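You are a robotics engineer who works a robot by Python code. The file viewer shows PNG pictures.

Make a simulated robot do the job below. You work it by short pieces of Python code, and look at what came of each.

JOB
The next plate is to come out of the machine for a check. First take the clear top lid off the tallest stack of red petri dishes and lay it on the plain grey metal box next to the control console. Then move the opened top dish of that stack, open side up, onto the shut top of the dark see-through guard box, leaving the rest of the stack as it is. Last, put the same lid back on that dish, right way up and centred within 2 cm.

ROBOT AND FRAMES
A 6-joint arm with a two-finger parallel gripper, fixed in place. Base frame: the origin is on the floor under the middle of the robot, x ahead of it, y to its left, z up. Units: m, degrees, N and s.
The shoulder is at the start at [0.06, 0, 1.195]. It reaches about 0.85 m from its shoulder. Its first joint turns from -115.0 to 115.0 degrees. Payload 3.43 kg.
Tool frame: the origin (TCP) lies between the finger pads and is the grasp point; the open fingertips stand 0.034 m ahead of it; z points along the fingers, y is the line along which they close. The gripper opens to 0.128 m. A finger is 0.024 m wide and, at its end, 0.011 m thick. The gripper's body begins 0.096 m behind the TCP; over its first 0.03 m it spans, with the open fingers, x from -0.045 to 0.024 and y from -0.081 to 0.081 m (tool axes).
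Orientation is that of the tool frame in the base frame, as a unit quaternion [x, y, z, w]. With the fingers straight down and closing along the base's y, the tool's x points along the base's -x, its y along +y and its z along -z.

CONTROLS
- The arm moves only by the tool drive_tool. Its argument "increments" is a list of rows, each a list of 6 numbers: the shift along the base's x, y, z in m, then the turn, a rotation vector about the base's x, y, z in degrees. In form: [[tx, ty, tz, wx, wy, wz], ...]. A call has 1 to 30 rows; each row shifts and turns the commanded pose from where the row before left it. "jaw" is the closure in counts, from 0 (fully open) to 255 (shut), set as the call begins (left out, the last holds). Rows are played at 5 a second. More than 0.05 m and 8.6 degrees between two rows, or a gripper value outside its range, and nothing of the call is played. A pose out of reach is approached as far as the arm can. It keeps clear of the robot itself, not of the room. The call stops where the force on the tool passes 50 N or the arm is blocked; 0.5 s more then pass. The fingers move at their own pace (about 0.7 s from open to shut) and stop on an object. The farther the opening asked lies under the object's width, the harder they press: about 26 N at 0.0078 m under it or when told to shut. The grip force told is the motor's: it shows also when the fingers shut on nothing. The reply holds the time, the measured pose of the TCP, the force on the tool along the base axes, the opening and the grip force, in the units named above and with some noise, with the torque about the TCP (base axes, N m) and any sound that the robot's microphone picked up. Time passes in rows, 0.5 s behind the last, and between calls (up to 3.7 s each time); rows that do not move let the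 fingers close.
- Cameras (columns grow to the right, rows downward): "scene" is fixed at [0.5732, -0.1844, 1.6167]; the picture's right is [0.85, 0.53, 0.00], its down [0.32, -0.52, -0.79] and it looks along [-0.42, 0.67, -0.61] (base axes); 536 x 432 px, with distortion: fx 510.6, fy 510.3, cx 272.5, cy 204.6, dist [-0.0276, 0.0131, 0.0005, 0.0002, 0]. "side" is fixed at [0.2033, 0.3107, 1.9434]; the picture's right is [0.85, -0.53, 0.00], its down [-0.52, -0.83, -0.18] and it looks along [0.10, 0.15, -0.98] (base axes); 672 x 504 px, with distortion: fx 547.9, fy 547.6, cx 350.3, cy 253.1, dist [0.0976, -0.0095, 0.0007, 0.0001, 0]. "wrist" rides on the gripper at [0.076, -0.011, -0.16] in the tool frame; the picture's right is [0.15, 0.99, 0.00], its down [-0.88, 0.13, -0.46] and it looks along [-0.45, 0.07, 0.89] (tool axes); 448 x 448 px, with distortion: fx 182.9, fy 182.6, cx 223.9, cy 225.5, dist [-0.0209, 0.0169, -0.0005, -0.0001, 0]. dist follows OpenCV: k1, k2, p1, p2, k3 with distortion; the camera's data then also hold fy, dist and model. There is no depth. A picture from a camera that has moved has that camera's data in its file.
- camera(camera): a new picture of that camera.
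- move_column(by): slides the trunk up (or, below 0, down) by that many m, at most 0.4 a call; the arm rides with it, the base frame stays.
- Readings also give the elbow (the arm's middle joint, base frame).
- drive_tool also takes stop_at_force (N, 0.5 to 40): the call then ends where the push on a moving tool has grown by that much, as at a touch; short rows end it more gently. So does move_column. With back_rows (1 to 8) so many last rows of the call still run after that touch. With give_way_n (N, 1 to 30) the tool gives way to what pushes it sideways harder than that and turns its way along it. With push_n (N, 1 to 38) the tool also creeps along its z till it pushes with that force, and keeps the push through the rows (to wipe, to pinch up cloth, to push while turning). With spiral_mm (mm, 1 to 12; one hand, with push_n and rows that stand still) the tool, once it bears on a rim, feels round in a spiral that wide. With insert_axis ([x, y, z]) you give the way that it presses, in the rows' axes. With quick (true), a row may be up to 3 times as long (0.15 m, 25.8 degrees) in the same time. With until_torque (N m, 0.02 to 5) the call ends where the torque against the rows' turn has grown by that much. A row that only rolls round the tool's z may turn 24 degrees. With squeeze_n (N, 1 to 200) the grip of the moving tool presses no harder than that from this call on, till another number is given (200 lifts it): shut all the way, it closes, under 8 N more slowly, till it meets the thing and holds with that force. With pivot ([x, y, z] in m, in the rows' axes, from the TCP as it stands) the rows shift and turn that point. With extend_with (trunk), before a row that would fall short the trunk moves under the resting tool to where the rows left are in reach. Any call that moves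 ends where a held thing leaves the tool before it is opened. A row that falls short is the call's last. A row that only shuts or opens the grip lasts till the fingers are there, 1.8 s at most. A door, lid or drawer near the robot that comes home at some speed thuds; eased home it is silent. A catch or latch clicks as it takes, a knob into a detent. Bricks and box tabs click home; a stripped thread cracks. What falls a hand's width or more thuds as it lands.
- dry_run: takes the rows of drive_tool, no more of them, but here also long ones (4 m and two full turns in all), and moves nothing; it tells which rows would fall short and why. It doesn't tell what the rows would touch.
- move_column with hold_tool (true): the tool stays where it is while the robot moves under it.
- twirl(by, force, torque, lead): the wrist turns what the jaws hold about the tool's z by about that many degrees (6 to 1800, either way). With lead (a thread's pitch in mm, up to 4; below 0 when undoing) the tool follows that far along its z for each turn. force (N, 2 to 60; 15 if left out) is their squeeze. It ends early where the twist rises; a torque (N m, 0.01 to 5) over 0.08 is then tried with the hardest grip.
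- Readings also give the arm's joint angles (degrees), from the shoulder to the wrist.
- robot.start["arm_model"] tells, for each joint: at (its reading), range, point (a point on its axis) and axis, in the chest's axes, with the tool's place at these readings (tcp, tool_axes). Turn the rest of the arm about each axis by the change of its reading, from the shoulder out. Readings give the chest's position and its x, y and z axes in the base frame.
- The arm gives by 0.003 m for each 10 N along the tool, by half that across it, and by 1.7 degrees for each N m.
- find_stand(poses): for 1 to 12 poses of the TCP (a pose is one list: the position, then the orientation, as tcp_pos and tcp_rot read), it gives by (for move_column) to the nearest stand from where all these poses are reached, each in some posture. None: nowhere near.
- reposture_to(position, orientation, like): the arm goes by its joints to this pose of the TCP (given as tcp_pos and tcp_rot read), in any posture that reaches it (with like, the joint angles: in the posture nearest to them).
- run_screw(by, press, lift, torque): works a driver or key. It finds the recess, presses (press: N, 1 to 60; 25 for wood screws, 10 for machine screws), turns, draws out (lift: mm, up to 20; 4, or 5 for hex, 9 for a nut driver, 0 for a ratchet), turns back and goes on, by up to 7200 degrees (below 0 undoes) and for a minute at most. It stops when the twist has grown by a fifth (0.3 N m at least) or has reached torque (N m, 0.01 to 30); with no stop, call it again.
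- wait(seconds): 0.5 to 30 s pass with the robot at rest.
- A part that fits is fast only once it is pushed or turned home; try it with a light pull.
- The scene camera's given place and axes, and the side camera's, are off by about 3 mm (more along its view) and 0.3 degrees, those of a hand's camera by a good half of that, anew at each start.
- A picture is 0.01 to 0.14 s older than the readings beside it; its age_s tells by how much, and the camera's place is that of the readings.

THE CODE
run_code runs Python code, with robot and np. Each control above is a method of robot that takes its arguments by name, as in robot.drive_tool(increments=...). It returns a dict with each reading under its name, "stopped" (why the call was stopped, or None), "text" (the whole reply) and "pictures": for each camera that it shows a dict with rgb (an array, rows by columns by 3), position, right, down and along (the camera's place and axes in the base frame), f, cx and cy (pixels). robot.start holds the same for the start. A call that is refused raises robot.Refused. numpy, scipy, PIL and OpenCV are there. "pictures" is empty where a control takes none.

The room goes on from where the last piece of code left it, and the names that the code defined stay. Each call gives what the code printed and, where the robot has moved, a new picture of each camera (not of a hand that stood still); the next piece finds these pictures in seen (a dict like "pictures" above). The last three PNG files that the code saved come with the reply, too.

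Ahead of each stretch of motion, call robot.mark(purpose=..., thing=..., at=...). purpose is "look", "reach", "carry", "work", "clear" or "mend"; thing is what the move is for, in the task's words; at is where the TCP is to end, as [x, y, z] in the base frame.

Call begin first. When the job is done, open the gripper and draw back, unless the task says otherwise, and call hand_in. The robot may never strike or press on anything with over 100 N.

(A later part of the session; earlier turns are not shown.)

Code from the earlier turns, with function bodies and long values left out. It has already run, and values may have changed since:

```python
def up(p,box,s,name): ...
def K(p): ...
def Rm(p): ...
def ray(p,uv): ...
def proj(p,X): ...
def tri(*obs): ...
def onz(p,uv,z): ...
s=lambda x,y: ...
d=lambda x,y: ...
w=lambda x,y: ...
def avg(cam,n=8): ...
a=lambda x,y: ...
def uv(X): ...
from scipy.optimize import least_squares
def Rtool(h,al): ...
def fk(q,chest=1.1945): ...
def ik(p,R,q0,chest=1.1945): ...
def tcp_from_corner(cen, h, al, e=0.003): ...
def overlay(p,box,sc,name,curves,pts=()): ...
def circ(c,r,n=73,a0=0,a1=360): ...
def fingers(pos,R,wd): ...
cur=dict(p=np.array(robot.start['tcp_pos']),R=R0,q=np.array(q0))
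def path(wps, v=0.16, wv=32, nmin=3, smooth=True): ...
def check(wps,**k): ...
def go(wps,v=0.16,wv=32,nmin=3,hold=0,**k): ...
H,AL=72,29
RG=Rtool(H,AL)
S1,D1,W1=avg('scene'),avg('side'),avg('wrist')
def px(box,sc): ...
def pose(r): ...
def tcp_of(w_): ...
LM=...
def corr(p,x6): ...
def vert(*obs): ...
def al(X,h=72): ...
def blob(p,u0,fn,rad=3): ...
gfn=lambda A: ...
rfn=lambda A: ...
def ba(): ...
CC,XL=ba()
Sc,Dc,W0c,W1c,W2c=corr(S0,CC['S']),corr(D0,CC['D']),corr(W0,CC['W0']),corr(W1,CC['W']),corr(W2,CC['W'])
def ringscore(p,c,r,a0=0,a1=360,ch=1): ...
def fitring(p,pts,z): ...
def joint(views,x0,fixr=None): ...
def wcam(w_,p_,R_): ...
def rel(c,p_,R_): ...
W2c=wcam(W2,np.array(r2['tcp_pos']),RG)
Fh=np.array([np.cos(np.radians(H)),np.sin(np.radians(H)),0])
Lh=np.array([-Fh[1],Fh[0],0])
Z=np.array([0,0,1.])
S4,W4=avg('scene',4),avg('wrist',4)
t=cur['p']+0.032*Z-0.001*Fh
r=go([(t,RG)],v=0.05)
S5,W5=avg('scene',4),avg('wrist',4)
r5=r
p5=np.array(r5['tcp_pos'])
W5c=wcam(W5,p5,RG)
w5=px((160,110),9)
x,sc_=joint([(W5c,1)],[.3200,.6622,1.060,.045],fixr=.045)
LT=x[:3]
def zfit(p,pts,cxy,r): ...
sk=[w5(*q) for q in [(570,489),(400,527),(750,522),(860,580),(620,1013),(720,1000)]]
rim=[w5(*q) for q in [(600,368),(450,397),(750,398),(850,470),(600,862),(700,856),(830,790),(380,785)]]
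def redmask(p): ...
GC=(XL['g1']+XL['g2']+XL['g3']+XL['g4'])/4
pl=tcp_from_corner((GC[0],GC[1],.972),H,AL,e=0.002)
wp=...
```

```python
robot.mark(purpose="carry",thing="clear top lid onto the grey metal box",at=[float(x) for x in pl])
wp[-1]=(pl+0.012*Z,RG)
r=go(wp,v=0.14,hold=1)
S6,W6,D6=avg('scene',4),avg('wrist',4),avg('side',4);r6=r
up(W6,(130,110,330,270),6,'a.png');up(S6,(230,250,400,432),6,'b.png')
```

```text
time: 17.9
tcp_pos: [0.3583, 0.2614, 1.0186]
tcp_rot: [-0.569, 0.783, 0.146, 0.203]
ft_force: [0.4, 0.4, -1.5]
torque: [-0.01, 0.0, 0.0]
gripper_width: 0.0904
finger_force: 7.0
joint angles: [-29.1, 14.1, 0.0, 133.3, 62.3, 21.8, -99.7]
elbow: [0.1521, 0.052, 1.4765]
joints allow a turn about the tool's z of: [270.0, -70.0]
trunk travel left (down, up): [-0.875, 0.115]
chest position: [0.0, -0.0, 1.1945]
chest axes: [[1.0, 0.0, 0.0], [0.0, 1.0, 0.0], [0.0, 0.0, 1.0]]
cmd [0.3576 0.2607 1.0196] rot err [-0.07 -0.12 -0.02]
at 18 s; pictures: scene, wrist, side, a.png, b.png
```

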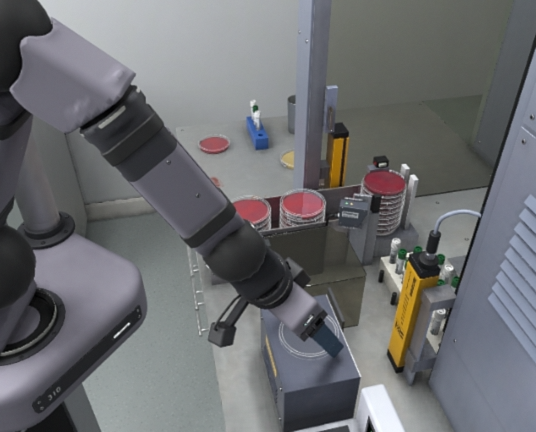

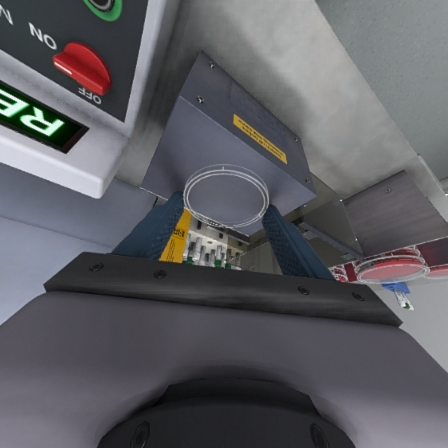

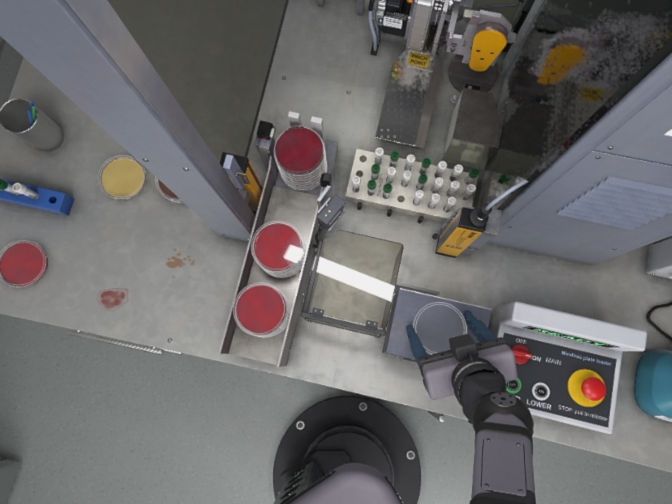

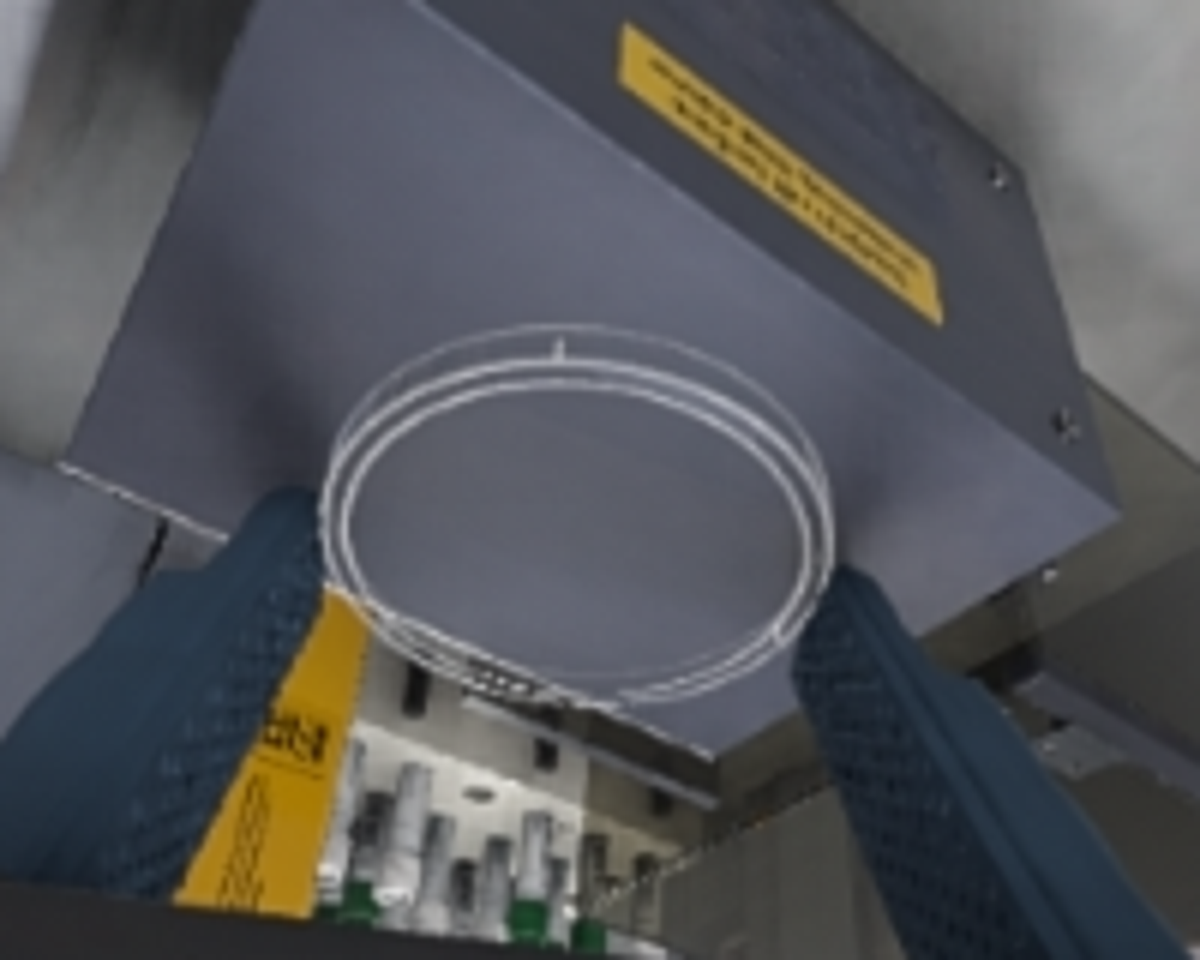

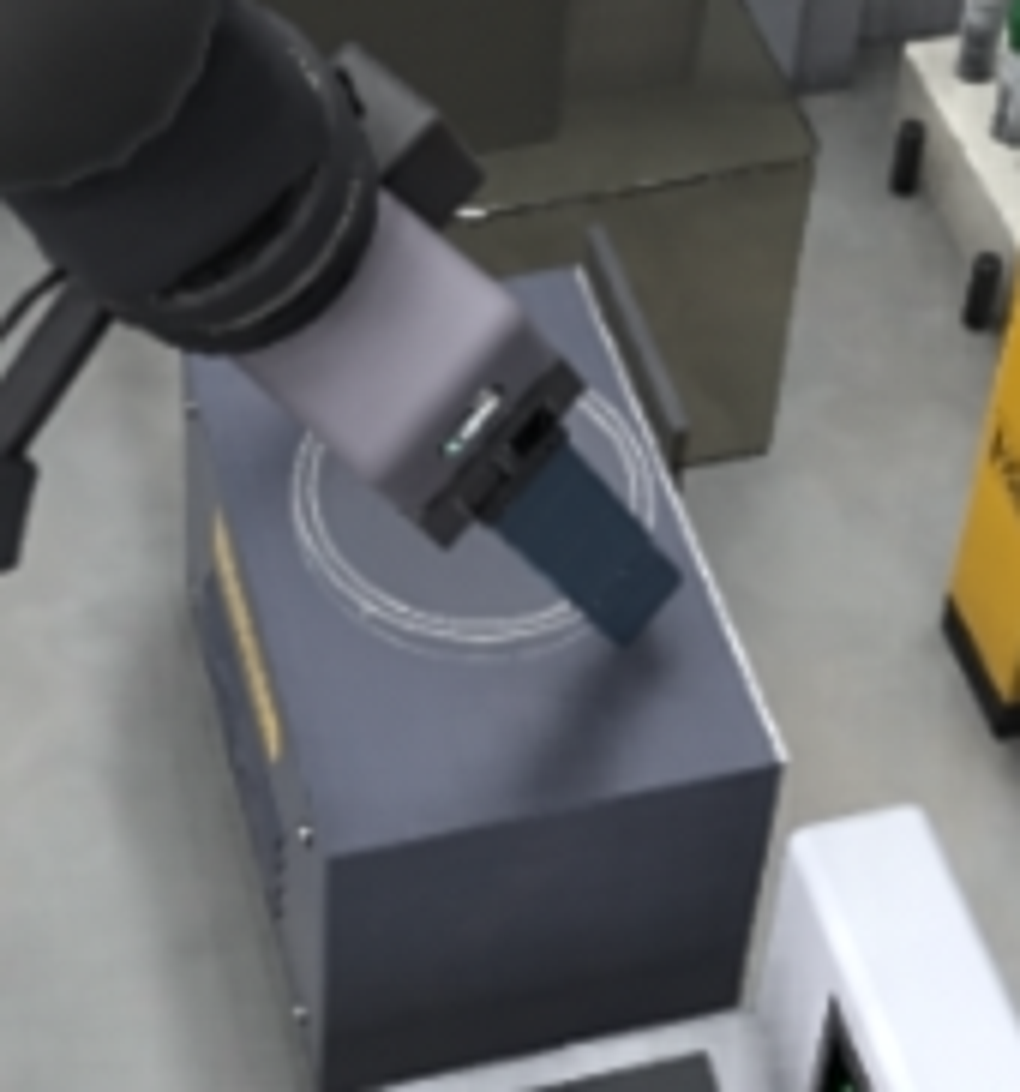

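```python
p6=np.array(r6['tcp_pos']);W6c=wcam(W6,p6,RG);w6=px((130,110),6);dq=px((370,270),4)
print(tri((W6c,w6(60,463)),(Dc,dq(487,157)),(Sc,s(722,1068))))
print(tri((W6c,w6(713,757)),(Dc,dq(120,72)),(Sc,s(588,740))))
print(tri((W6c,w6(1122,513)),(Dc,d(745,1045)),(Sc,s(325,786))))
r=go([(pl-0.002*Z,RG)],v=0.012,stop_at_force=2.0);r7=r
W7=avg('wrist',4);S7=avg('scene',4);up(W7,(130,110,330,270),6,'a.png');up(S7,(260,290,370,390),9,'b.png')
```

```text
(array([0.4579, 0.2489, 0.9734]), [array([0.4, 0.3]), array([0.1, 0.2]), array([0.2, 0.2])])
(array([0.3436, 0.3659, 0.9729]), [array([-0.3, -0.1]), array([-0. , -0.2]), array([-0.4, -0.1])])
(array([0.2624, 0.2866, 0.9719]), [array([-1.1,  0.4]), array([-0.3,  0.2]), array([-0.4,  0. ])])
time: 19.8
tcp_pos: [0.3578, 0.2611, 1.0118]
tcp_rot: [-0.569, 0.783, 0.147, 0.203]
ft_force: [0.0, -0.5, -0.1]
torque: [-0.02, 0.02, -0.02]
gripper_width: 0.0904
finger_force: 7.3
joint angles: [-29.3, 15.3, 0.0, 133.7, 66.3, 21.0, -103.7]
elbow: [0.1576, 0.0538, 1.4691]
joints allow a turn about the tool's z of: [270.0, -70.0]
trunk travel left (down, up): [-0.875, 0.115]
chest position: [-0.0001, -0.0001, 1.1944]
chest axes: [[1.0, 0.0, 0.0001], [0.0, 1.0, 0.0001], [-0.0001, -0.0001, 1.0]]
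stopped in row 7: the force on the tool changed by as much as was asked; the commanded pose now lies on the row's line, as far along as the tool got
cmd [0.3578 0.2611 1.0118] rot err [-0.  0.  0.]
at 20 s; pictures: scene, wrist, side, a.png, b.png
```

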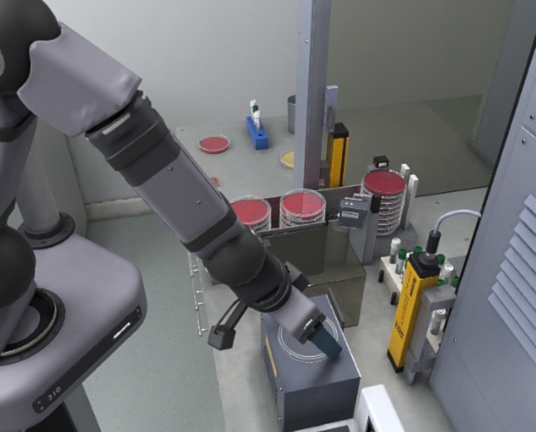

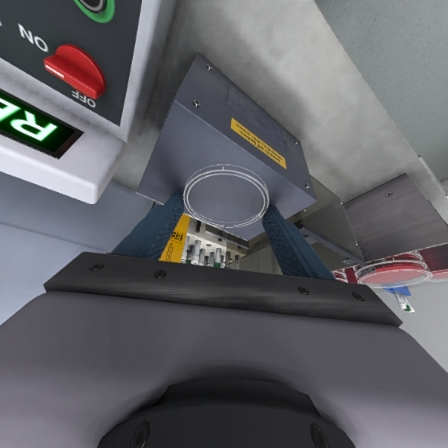

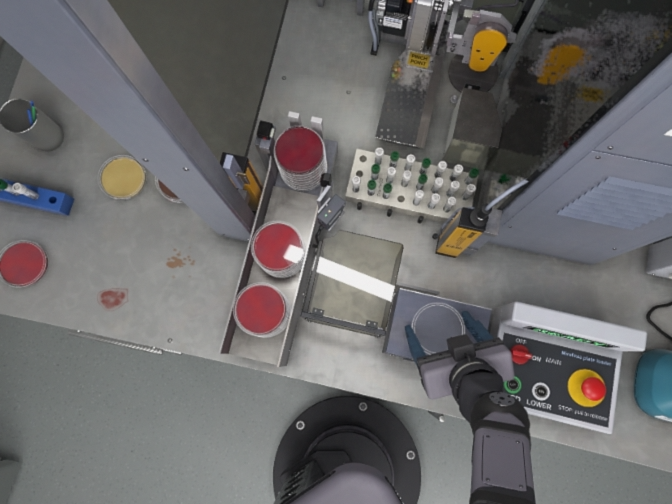

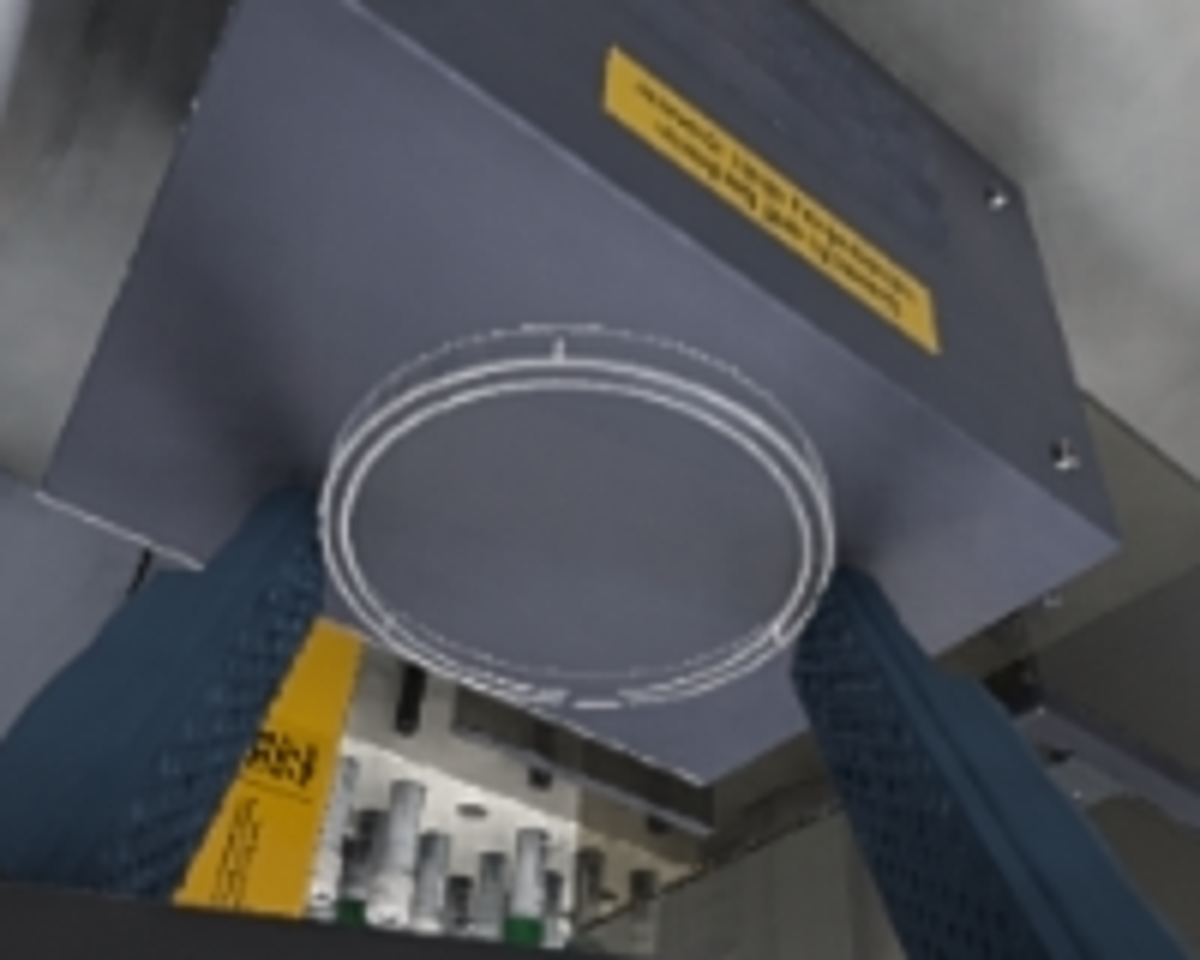

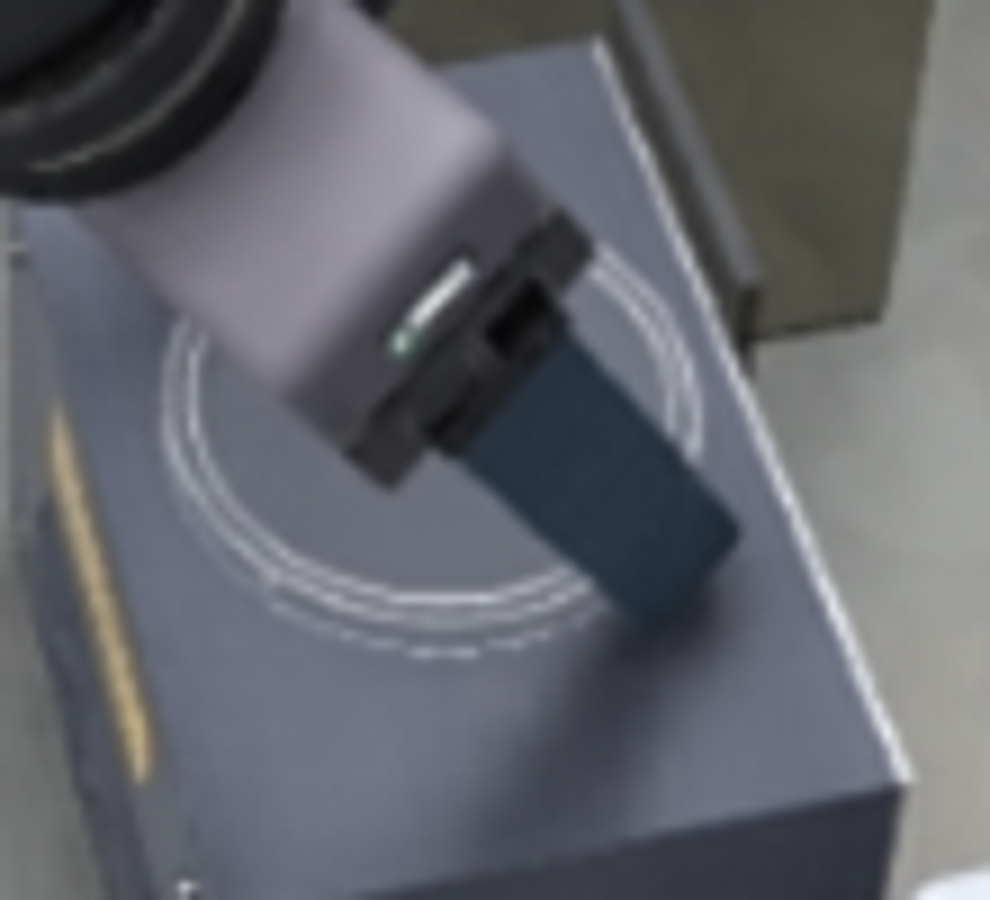

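```python
LIDPOSE=cur['p'].copy()
robot.mark(purpose="clear",thing="clear top lid on the grey metal box",at=[float(x) for x in LIDPOSE+0.035*Z])
r=robot.drive_tool(increments=[[0]*6]*2,jaw=40);print(r['gripper_width'],r['tcp_pos'],r['ft_force'])
if r['gripper_width']>0.1:
    hov=tcp_from_corner((0.3207,0.6625,1.047),H,AL,e=0.0025)
    robot.mark(purpose="reach",thing="opened top dish of the tallest stack",at=[float(x) for x in hov])
    wp=[(LIDPOSE+0.03*Z,RG),(LIDPOSE+np.array([-0.005,0.025,0.06]),RG),((0.333,0.37,1.095),RG),((0.303,0.53,1.112),RG),(hov-0.04*Fh+0.022*Z-0.004*Lh,RG),(hov,RG)]
    r=go(wp,v=0.14,hold=2);r8=r
    S8,W8,D8=avg('scene'),avg('wrist'),avg('side')
    up(W8,(170,130,290,230),11,'a.png');up(S8,(260,290,370,390),9,'b.png');up(D8,(380,280,500,380),9,'c.png')
```

```text
0.1083 [0.3578, 0.2612, 1.0118] [0.6, 0.1, 0.6]
time: 25.3
tcp_pos: [0.319, 0.6517, 1.0823]
tcp_rot: [-0.568, 0.784, 0.146, 0.202]
ft_force: [0.5, -0.2, 0.0]
mean force: [0.41, 0.24, -0.09]
torque: [0.01, 0.04, 0.0]
gripper_width: 0.1083
finger_force: 0.1
joint angles: [-67.5, 60.9, 0.0, 37.2, 2.7, 53.1, -5.5]
elbow: [0.165, 0.2558, 1.3077]
joints allow a turn about the tool's z of: [170.0, -160.0]
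trunk travel left (down, up): [-0.875, 0.115]
chest position: [0.0, -0.0, 1.1945]
chest axes: [[1.0, 0.0, 0.0], [0.0, 1.0, 0.0], [0.0, 0.0, 1.0]]
cmd [0.3181 0.6544 1.0826] rot err [-0.13  0.01 -0.16]
at 25 s; pictures: scene, wrist, side, a.png, b.png, c.png
```

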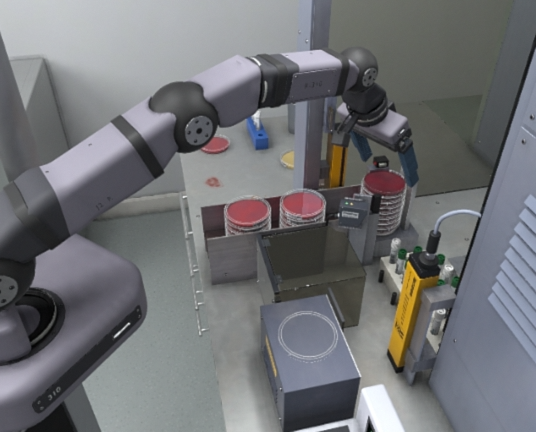

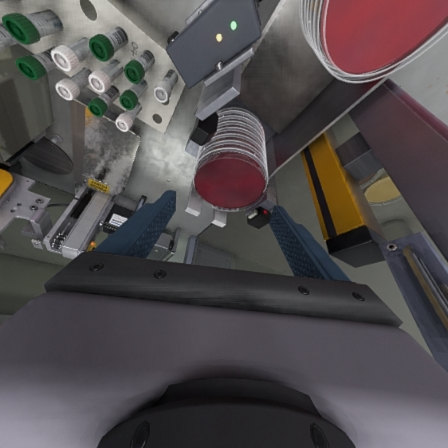

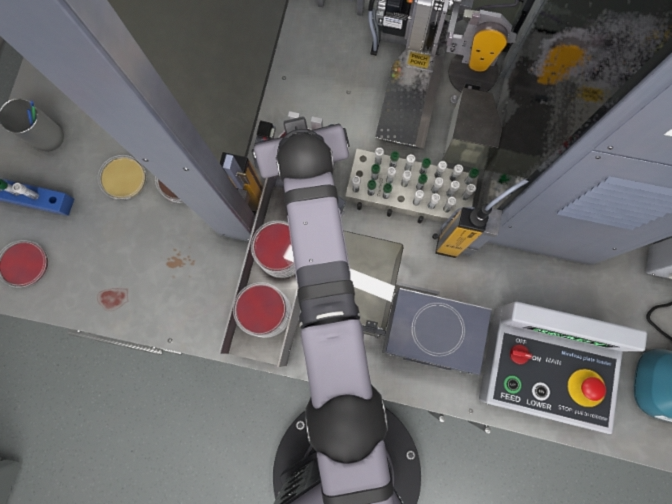

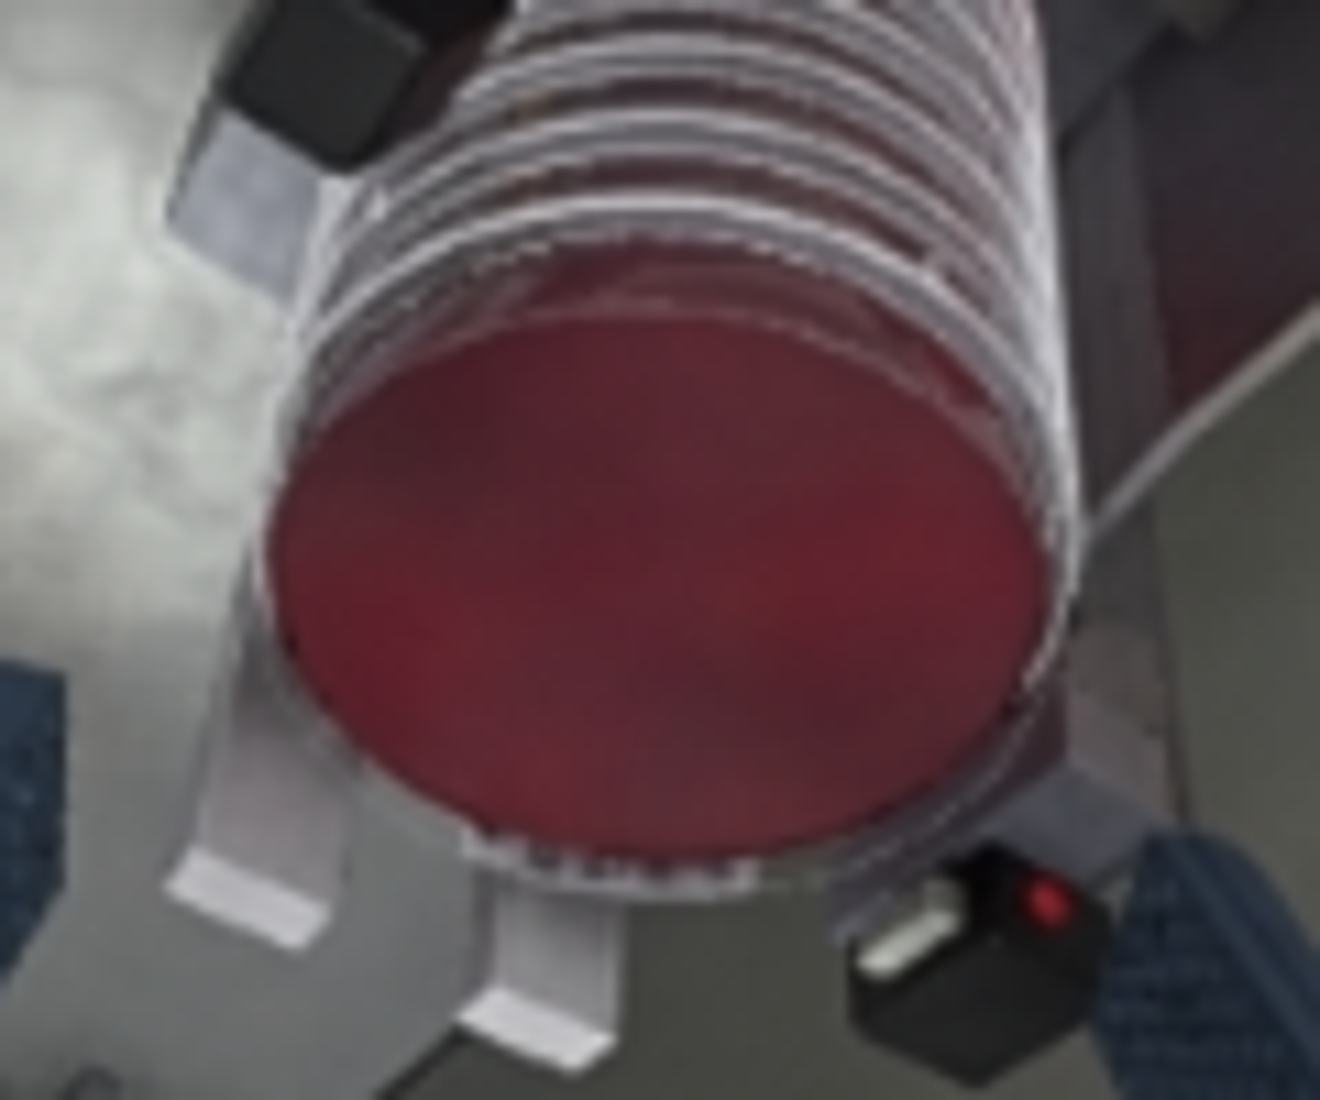

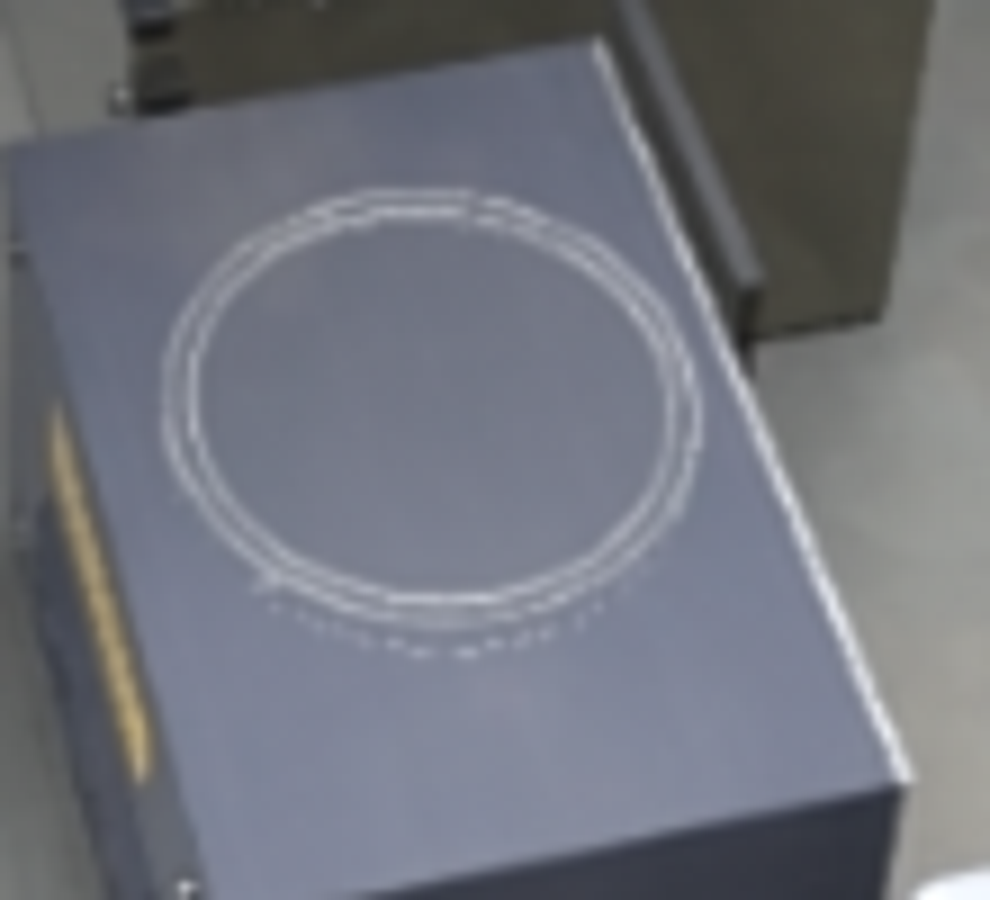

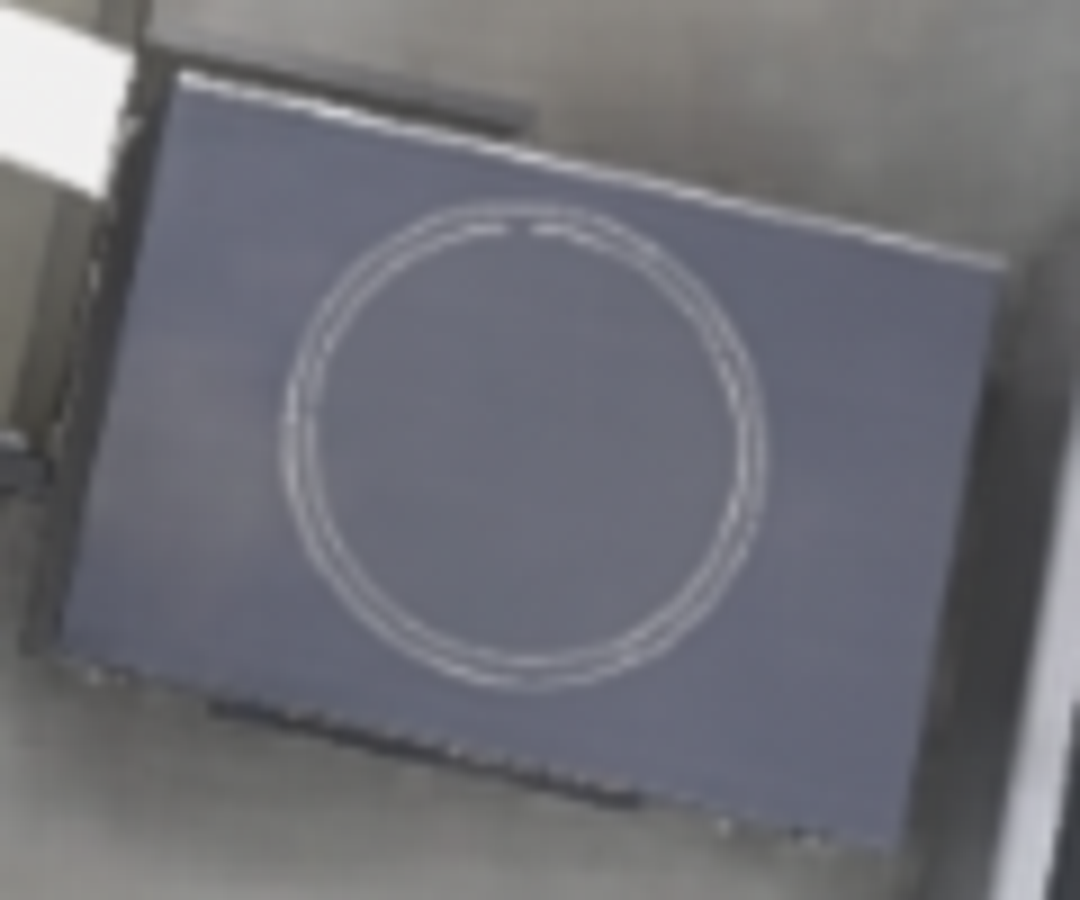

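```python
p8=np.array(r8['tcp_pos']);W8c=wcam(W8,p8,RG);w8=px((170,130),11)
rim8=[w8(*q) for q in [(640,302),(520,316),(400,358),(800,325),(900,372),(980,435),(1035,680),(980,775),(880,855),(800,885),(680,893),(560,880),(400,800),(300,695)]]
for z in (1.023,1.025,1.027,1.029): print(z,fitring(W8c,rim8,z))
nxt=[w8(*q) for q in [(670,203),(540,222),(420,268),(330,335),(800,218),(900,258),(1000,340),(1065,600),(262,560)]]
for z in (1.012,1.014,1.016): print('next',z,fitring(W8c,nxt,z))
for k,(u_) in {'post1':w8(535,1028),'post2':w8(247,897),'red':w8(1045,903)}.items(): print(k,proj(W8c,XL[k])[0]-u_, proj(W2c,XL[k])[0]-LM[k]['W2'])
# agar top outline in the fixed cameras
D6c=corr(D6,CC['D']);S7c=corr(S7,CC['S'])
overlay(D6c,(262,110,342,200),12,'a.png',[],[(circ((.3207,.6625,1.027),.042,37),(0,255,0))])
overlay(S7c,(345,150,425,220),13,'b.png',[],[(circ((.3207,.6625,1.027),.042,37),(0,255,0)),(circ((.3207,.6625,1.0145),.045,37),(255,255,0))])
```

```text
1.023 (array([0.31963442, 0.66662938, 0.04304049]), np.float64(0.0007928083405178807))
1.025 (array([0.31920776, 0.66472405, 0.04250643]), np.float64(0.0007829709229084472))
1.027 (array([0.3187811 , 0.66281871, 0.04197237]), np.float64(0.0007731335052990002))
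1.029 (array([0.31835444, 0.66091337, 0.04143831]), np.float64(0.0007632960876895686))
next 1.012 (array([0.31925559, 0.66600071, 0.04549822]), np.float64(0.0004265594346828841))
next 1.014 (array([0.31886059, 0.6642244 , 0.04496973]), np.float64(0.0004216046900292254))
next 1.016 (array([0.31846559, 0.66244809, 0.04444124]), np.float64(0.0004166499453755916))
post1 [-0.94008129 -1.11120913] [ 0.26216887 -0.23347563]
post2 [-1.09294521 -0.62145493] [0.28218803 0.49877494]
red [-1.35014036 -1.60876825] [0.32975283 0.08215878]
at 25 s; pictures: a.png, b.png
```

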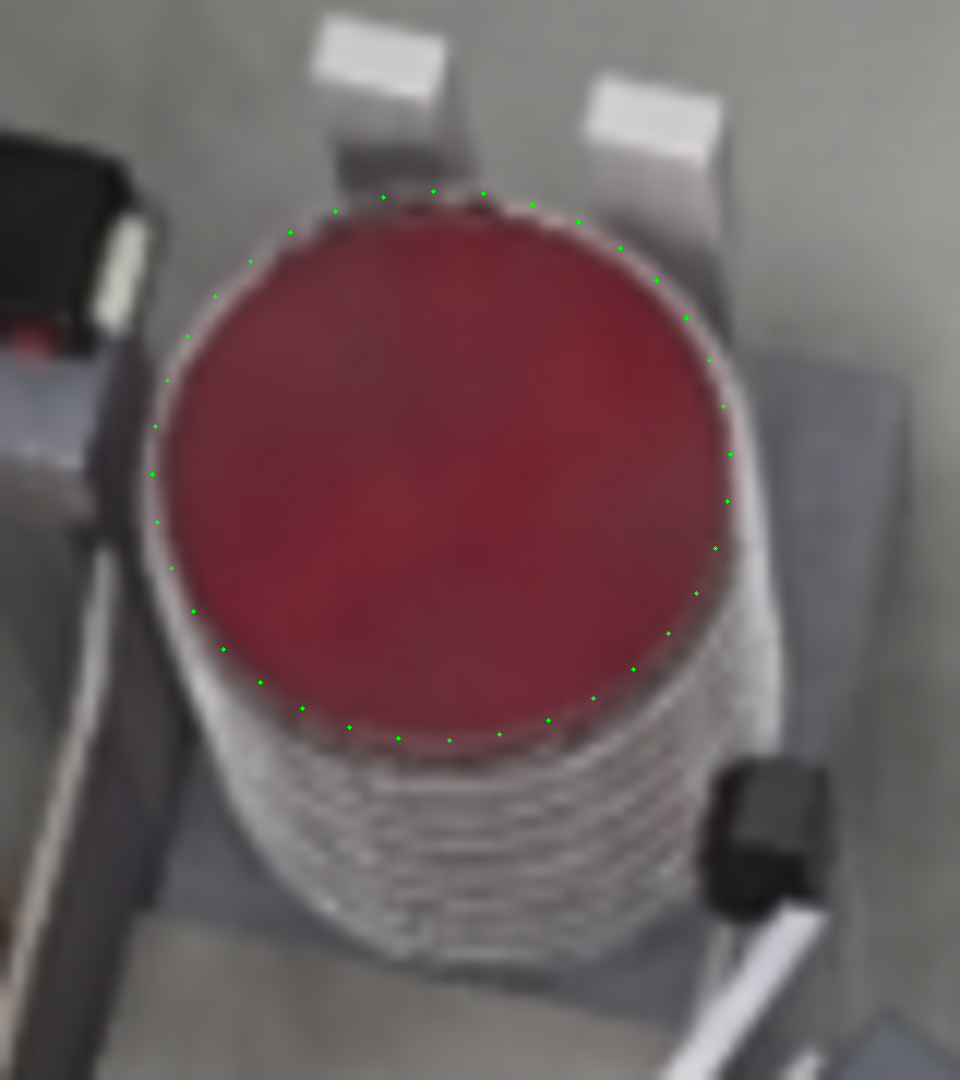

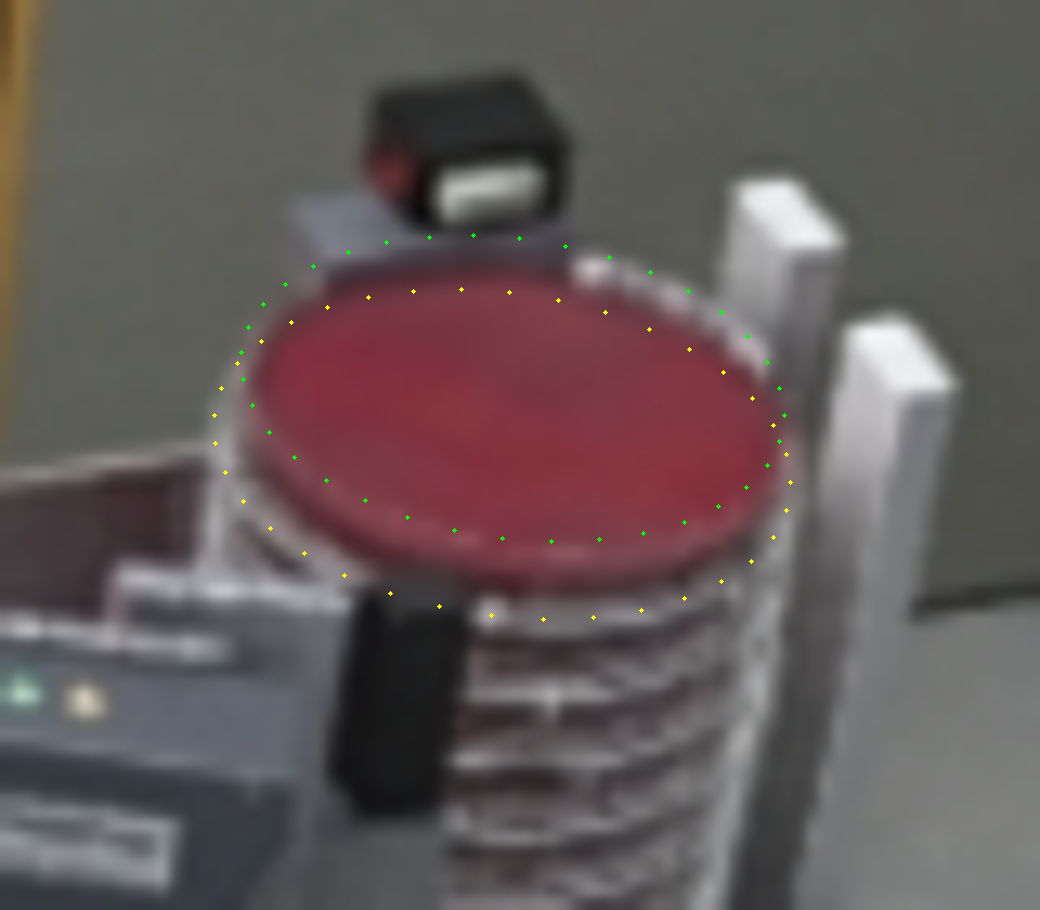

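```python
t=np.array([0.3173,0.6566,1.0546])
robot.mark(purpose="reach",thing="opened top dish of the tallest stack",at=[float(x) for x in t])
r=go([(t,RG)],v=0.03,hold=2,stop_at_force=4);r9=r
S9,W9=avg('scene'),avg('wrist')
p9=np.array(r9['tcp_pos']);W9c=wcam(W9,p9,RG)
overlay(W9c,(160,140,300,250),10,'a.png',fingers(p9,RG,.1083),[(circ((.3203,.6632,1.0255),.0425,37),(0,255,0)),(circ((.3203,.6632,1.0145),.045,37),(255,255,0))])
up(S9,(330,125,440,225),10,'b.png')
```

```text
time: 27.2
tcp_pos: [0.3166, 0.6547, 1.0522]
tcp_rot: [-0.57, 0.783, 0.147, 0.202]
ft_force: [-0.3, -0.4, -0.7]
mean force: [0.0, 0.09, 0.22]
torque: [0.0, 0.02, 0.01]
gripper_width: 0.1083
finger_force: 0.0
joint angles: [-67.9, 62.2, 0.0, 40.3, 2.6, 48.6, -5.3]
elbow: [0.1661, 0.2601, 1.3013]
joints allow a turn about the tool's z of: [170.0, -160.0]
trunk travel left (down, up): [-0.875, 0.115]
chest position: [-0.0001, -0.0001, 1.1945]
chest axes: [[1.0, 0.0, 0.0001], [0.0, 1.0, 0.0001], [-0.0001, -0.0001, 1.0]]
cmd [0.3173 0.6566 1.0546] rot err [-0.07  0.02  0.11]
at 27 s; pictures: scene, wrist, side, a.png, b.png
```

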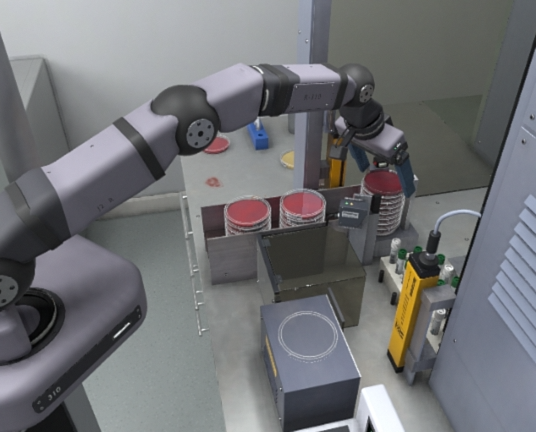

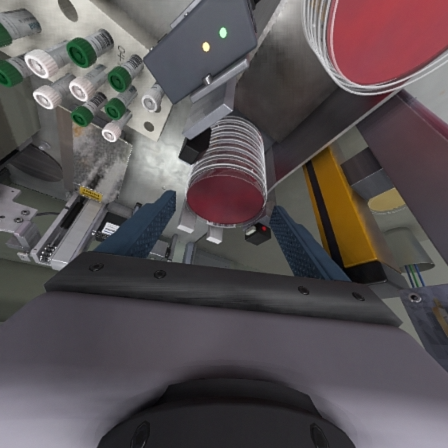

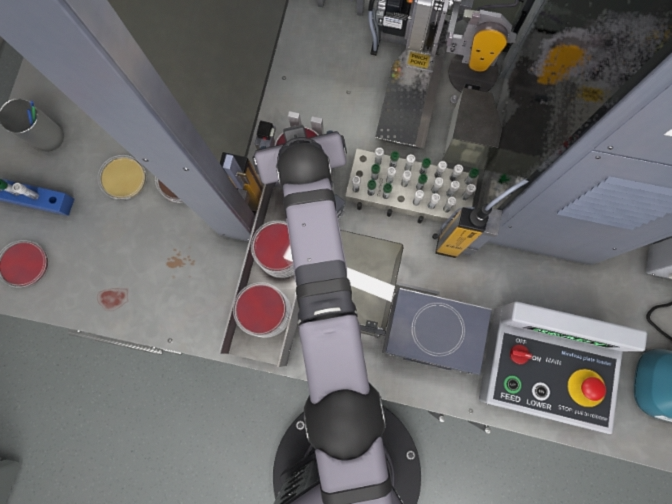

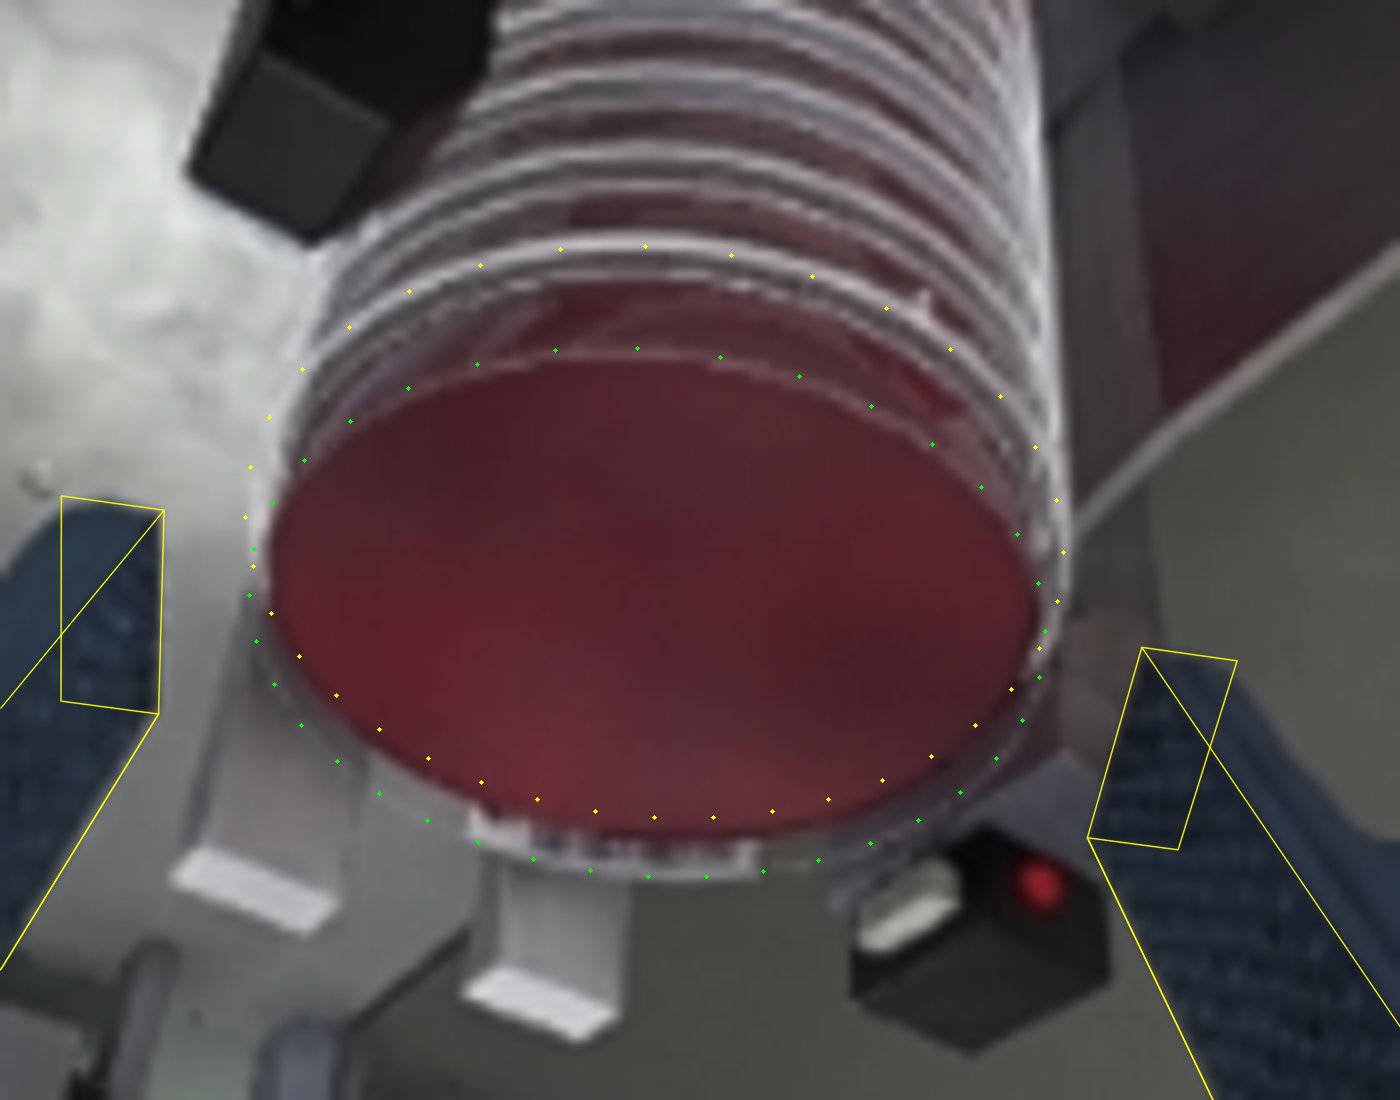

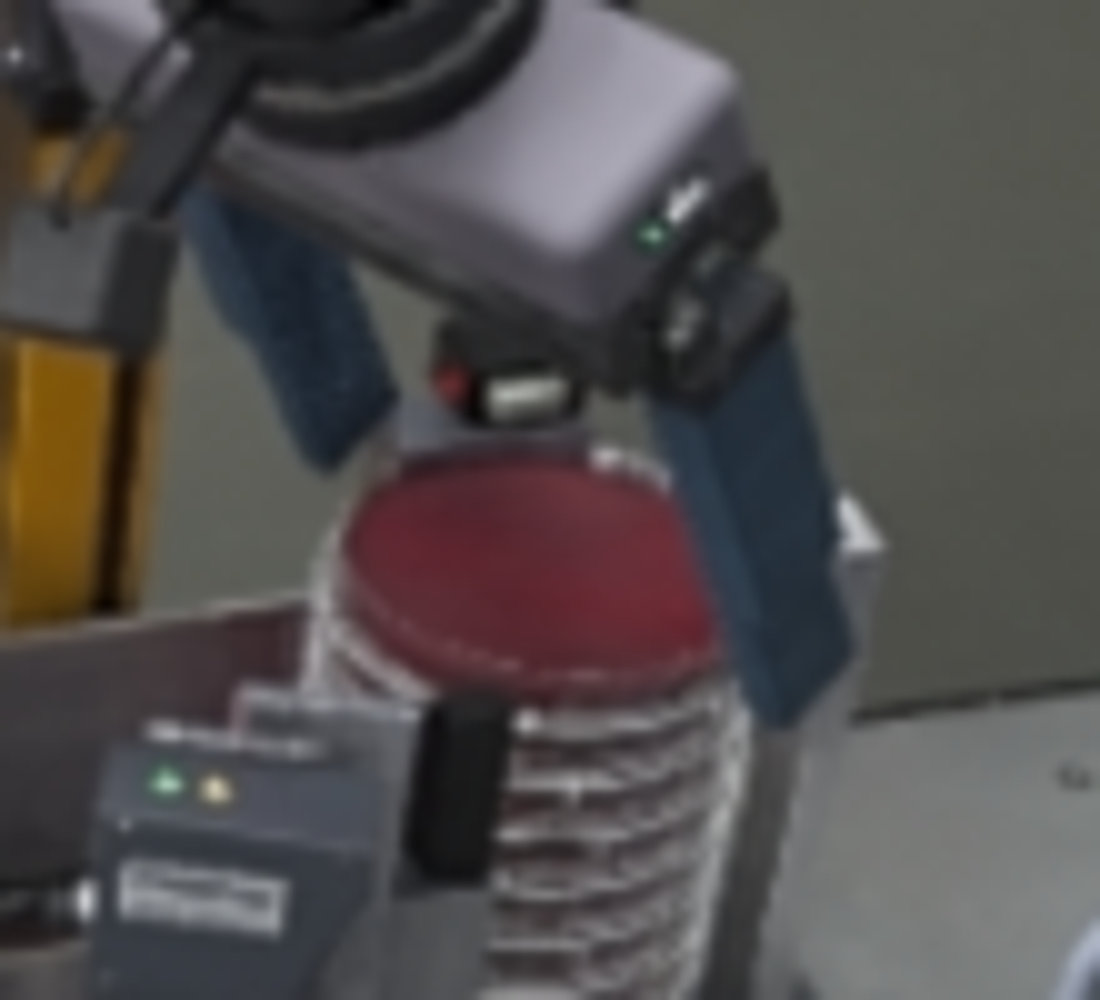

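```python
t=cur['p']+0.0012*Z
robot.mark(purpose="reach",thing="opened top dish of the tallest stack",at=[float(x) for x in t])
r=go([(t,RG)],nmin=2,hold=6,jaw=255,squeeze_n=7);r10=r
S10,W10=avg('scene',4),avg('wrist',4)
up(W10,(160,140,300,250),10,'a.png');up(S10,(330,125,440,225),10,'b.png')
# guard box top
gs=px((230,200),7)
up(S8,(230,200,390,340),7,'c.png')
```

```text
time: 30.6
tcp_pos: [0.3176, 0.6558, 1.0536]
tcp_rot: [-0.569, 0.783, 0.146, 0.201]
ft_force: [0.2, 0.3, 0.0]
mean force: [-0.11, -0.11, -0.08]
torque: [-0.01, -0.03, -0.03]
gripper_width: 0.0857
finger_force: 7.9
joint angles: [-67.8, 62.6, 0.0, 39.0, 2.6, 49.6, -5.4]
elbow: [0.1667, 0.2602, 1.2988]
joints allow a turn about the tool's z of: [170.0, -160.0]
trunk travel left (down, up): [-0.875, 0.115]
chest position: [0.0, -0.0, 1.1945]
chest axes: [[1.0, 0.0, 0.0], [0.0, 1.0, 0.0], [0.0, 0.0, 1.0]]
cmd [0.3173 0.6566 1.0558] rot err [-0.2   0.06  0.01]
at 31 s; pictures: scene, wrist, side, a.png, b.png, c.png
```

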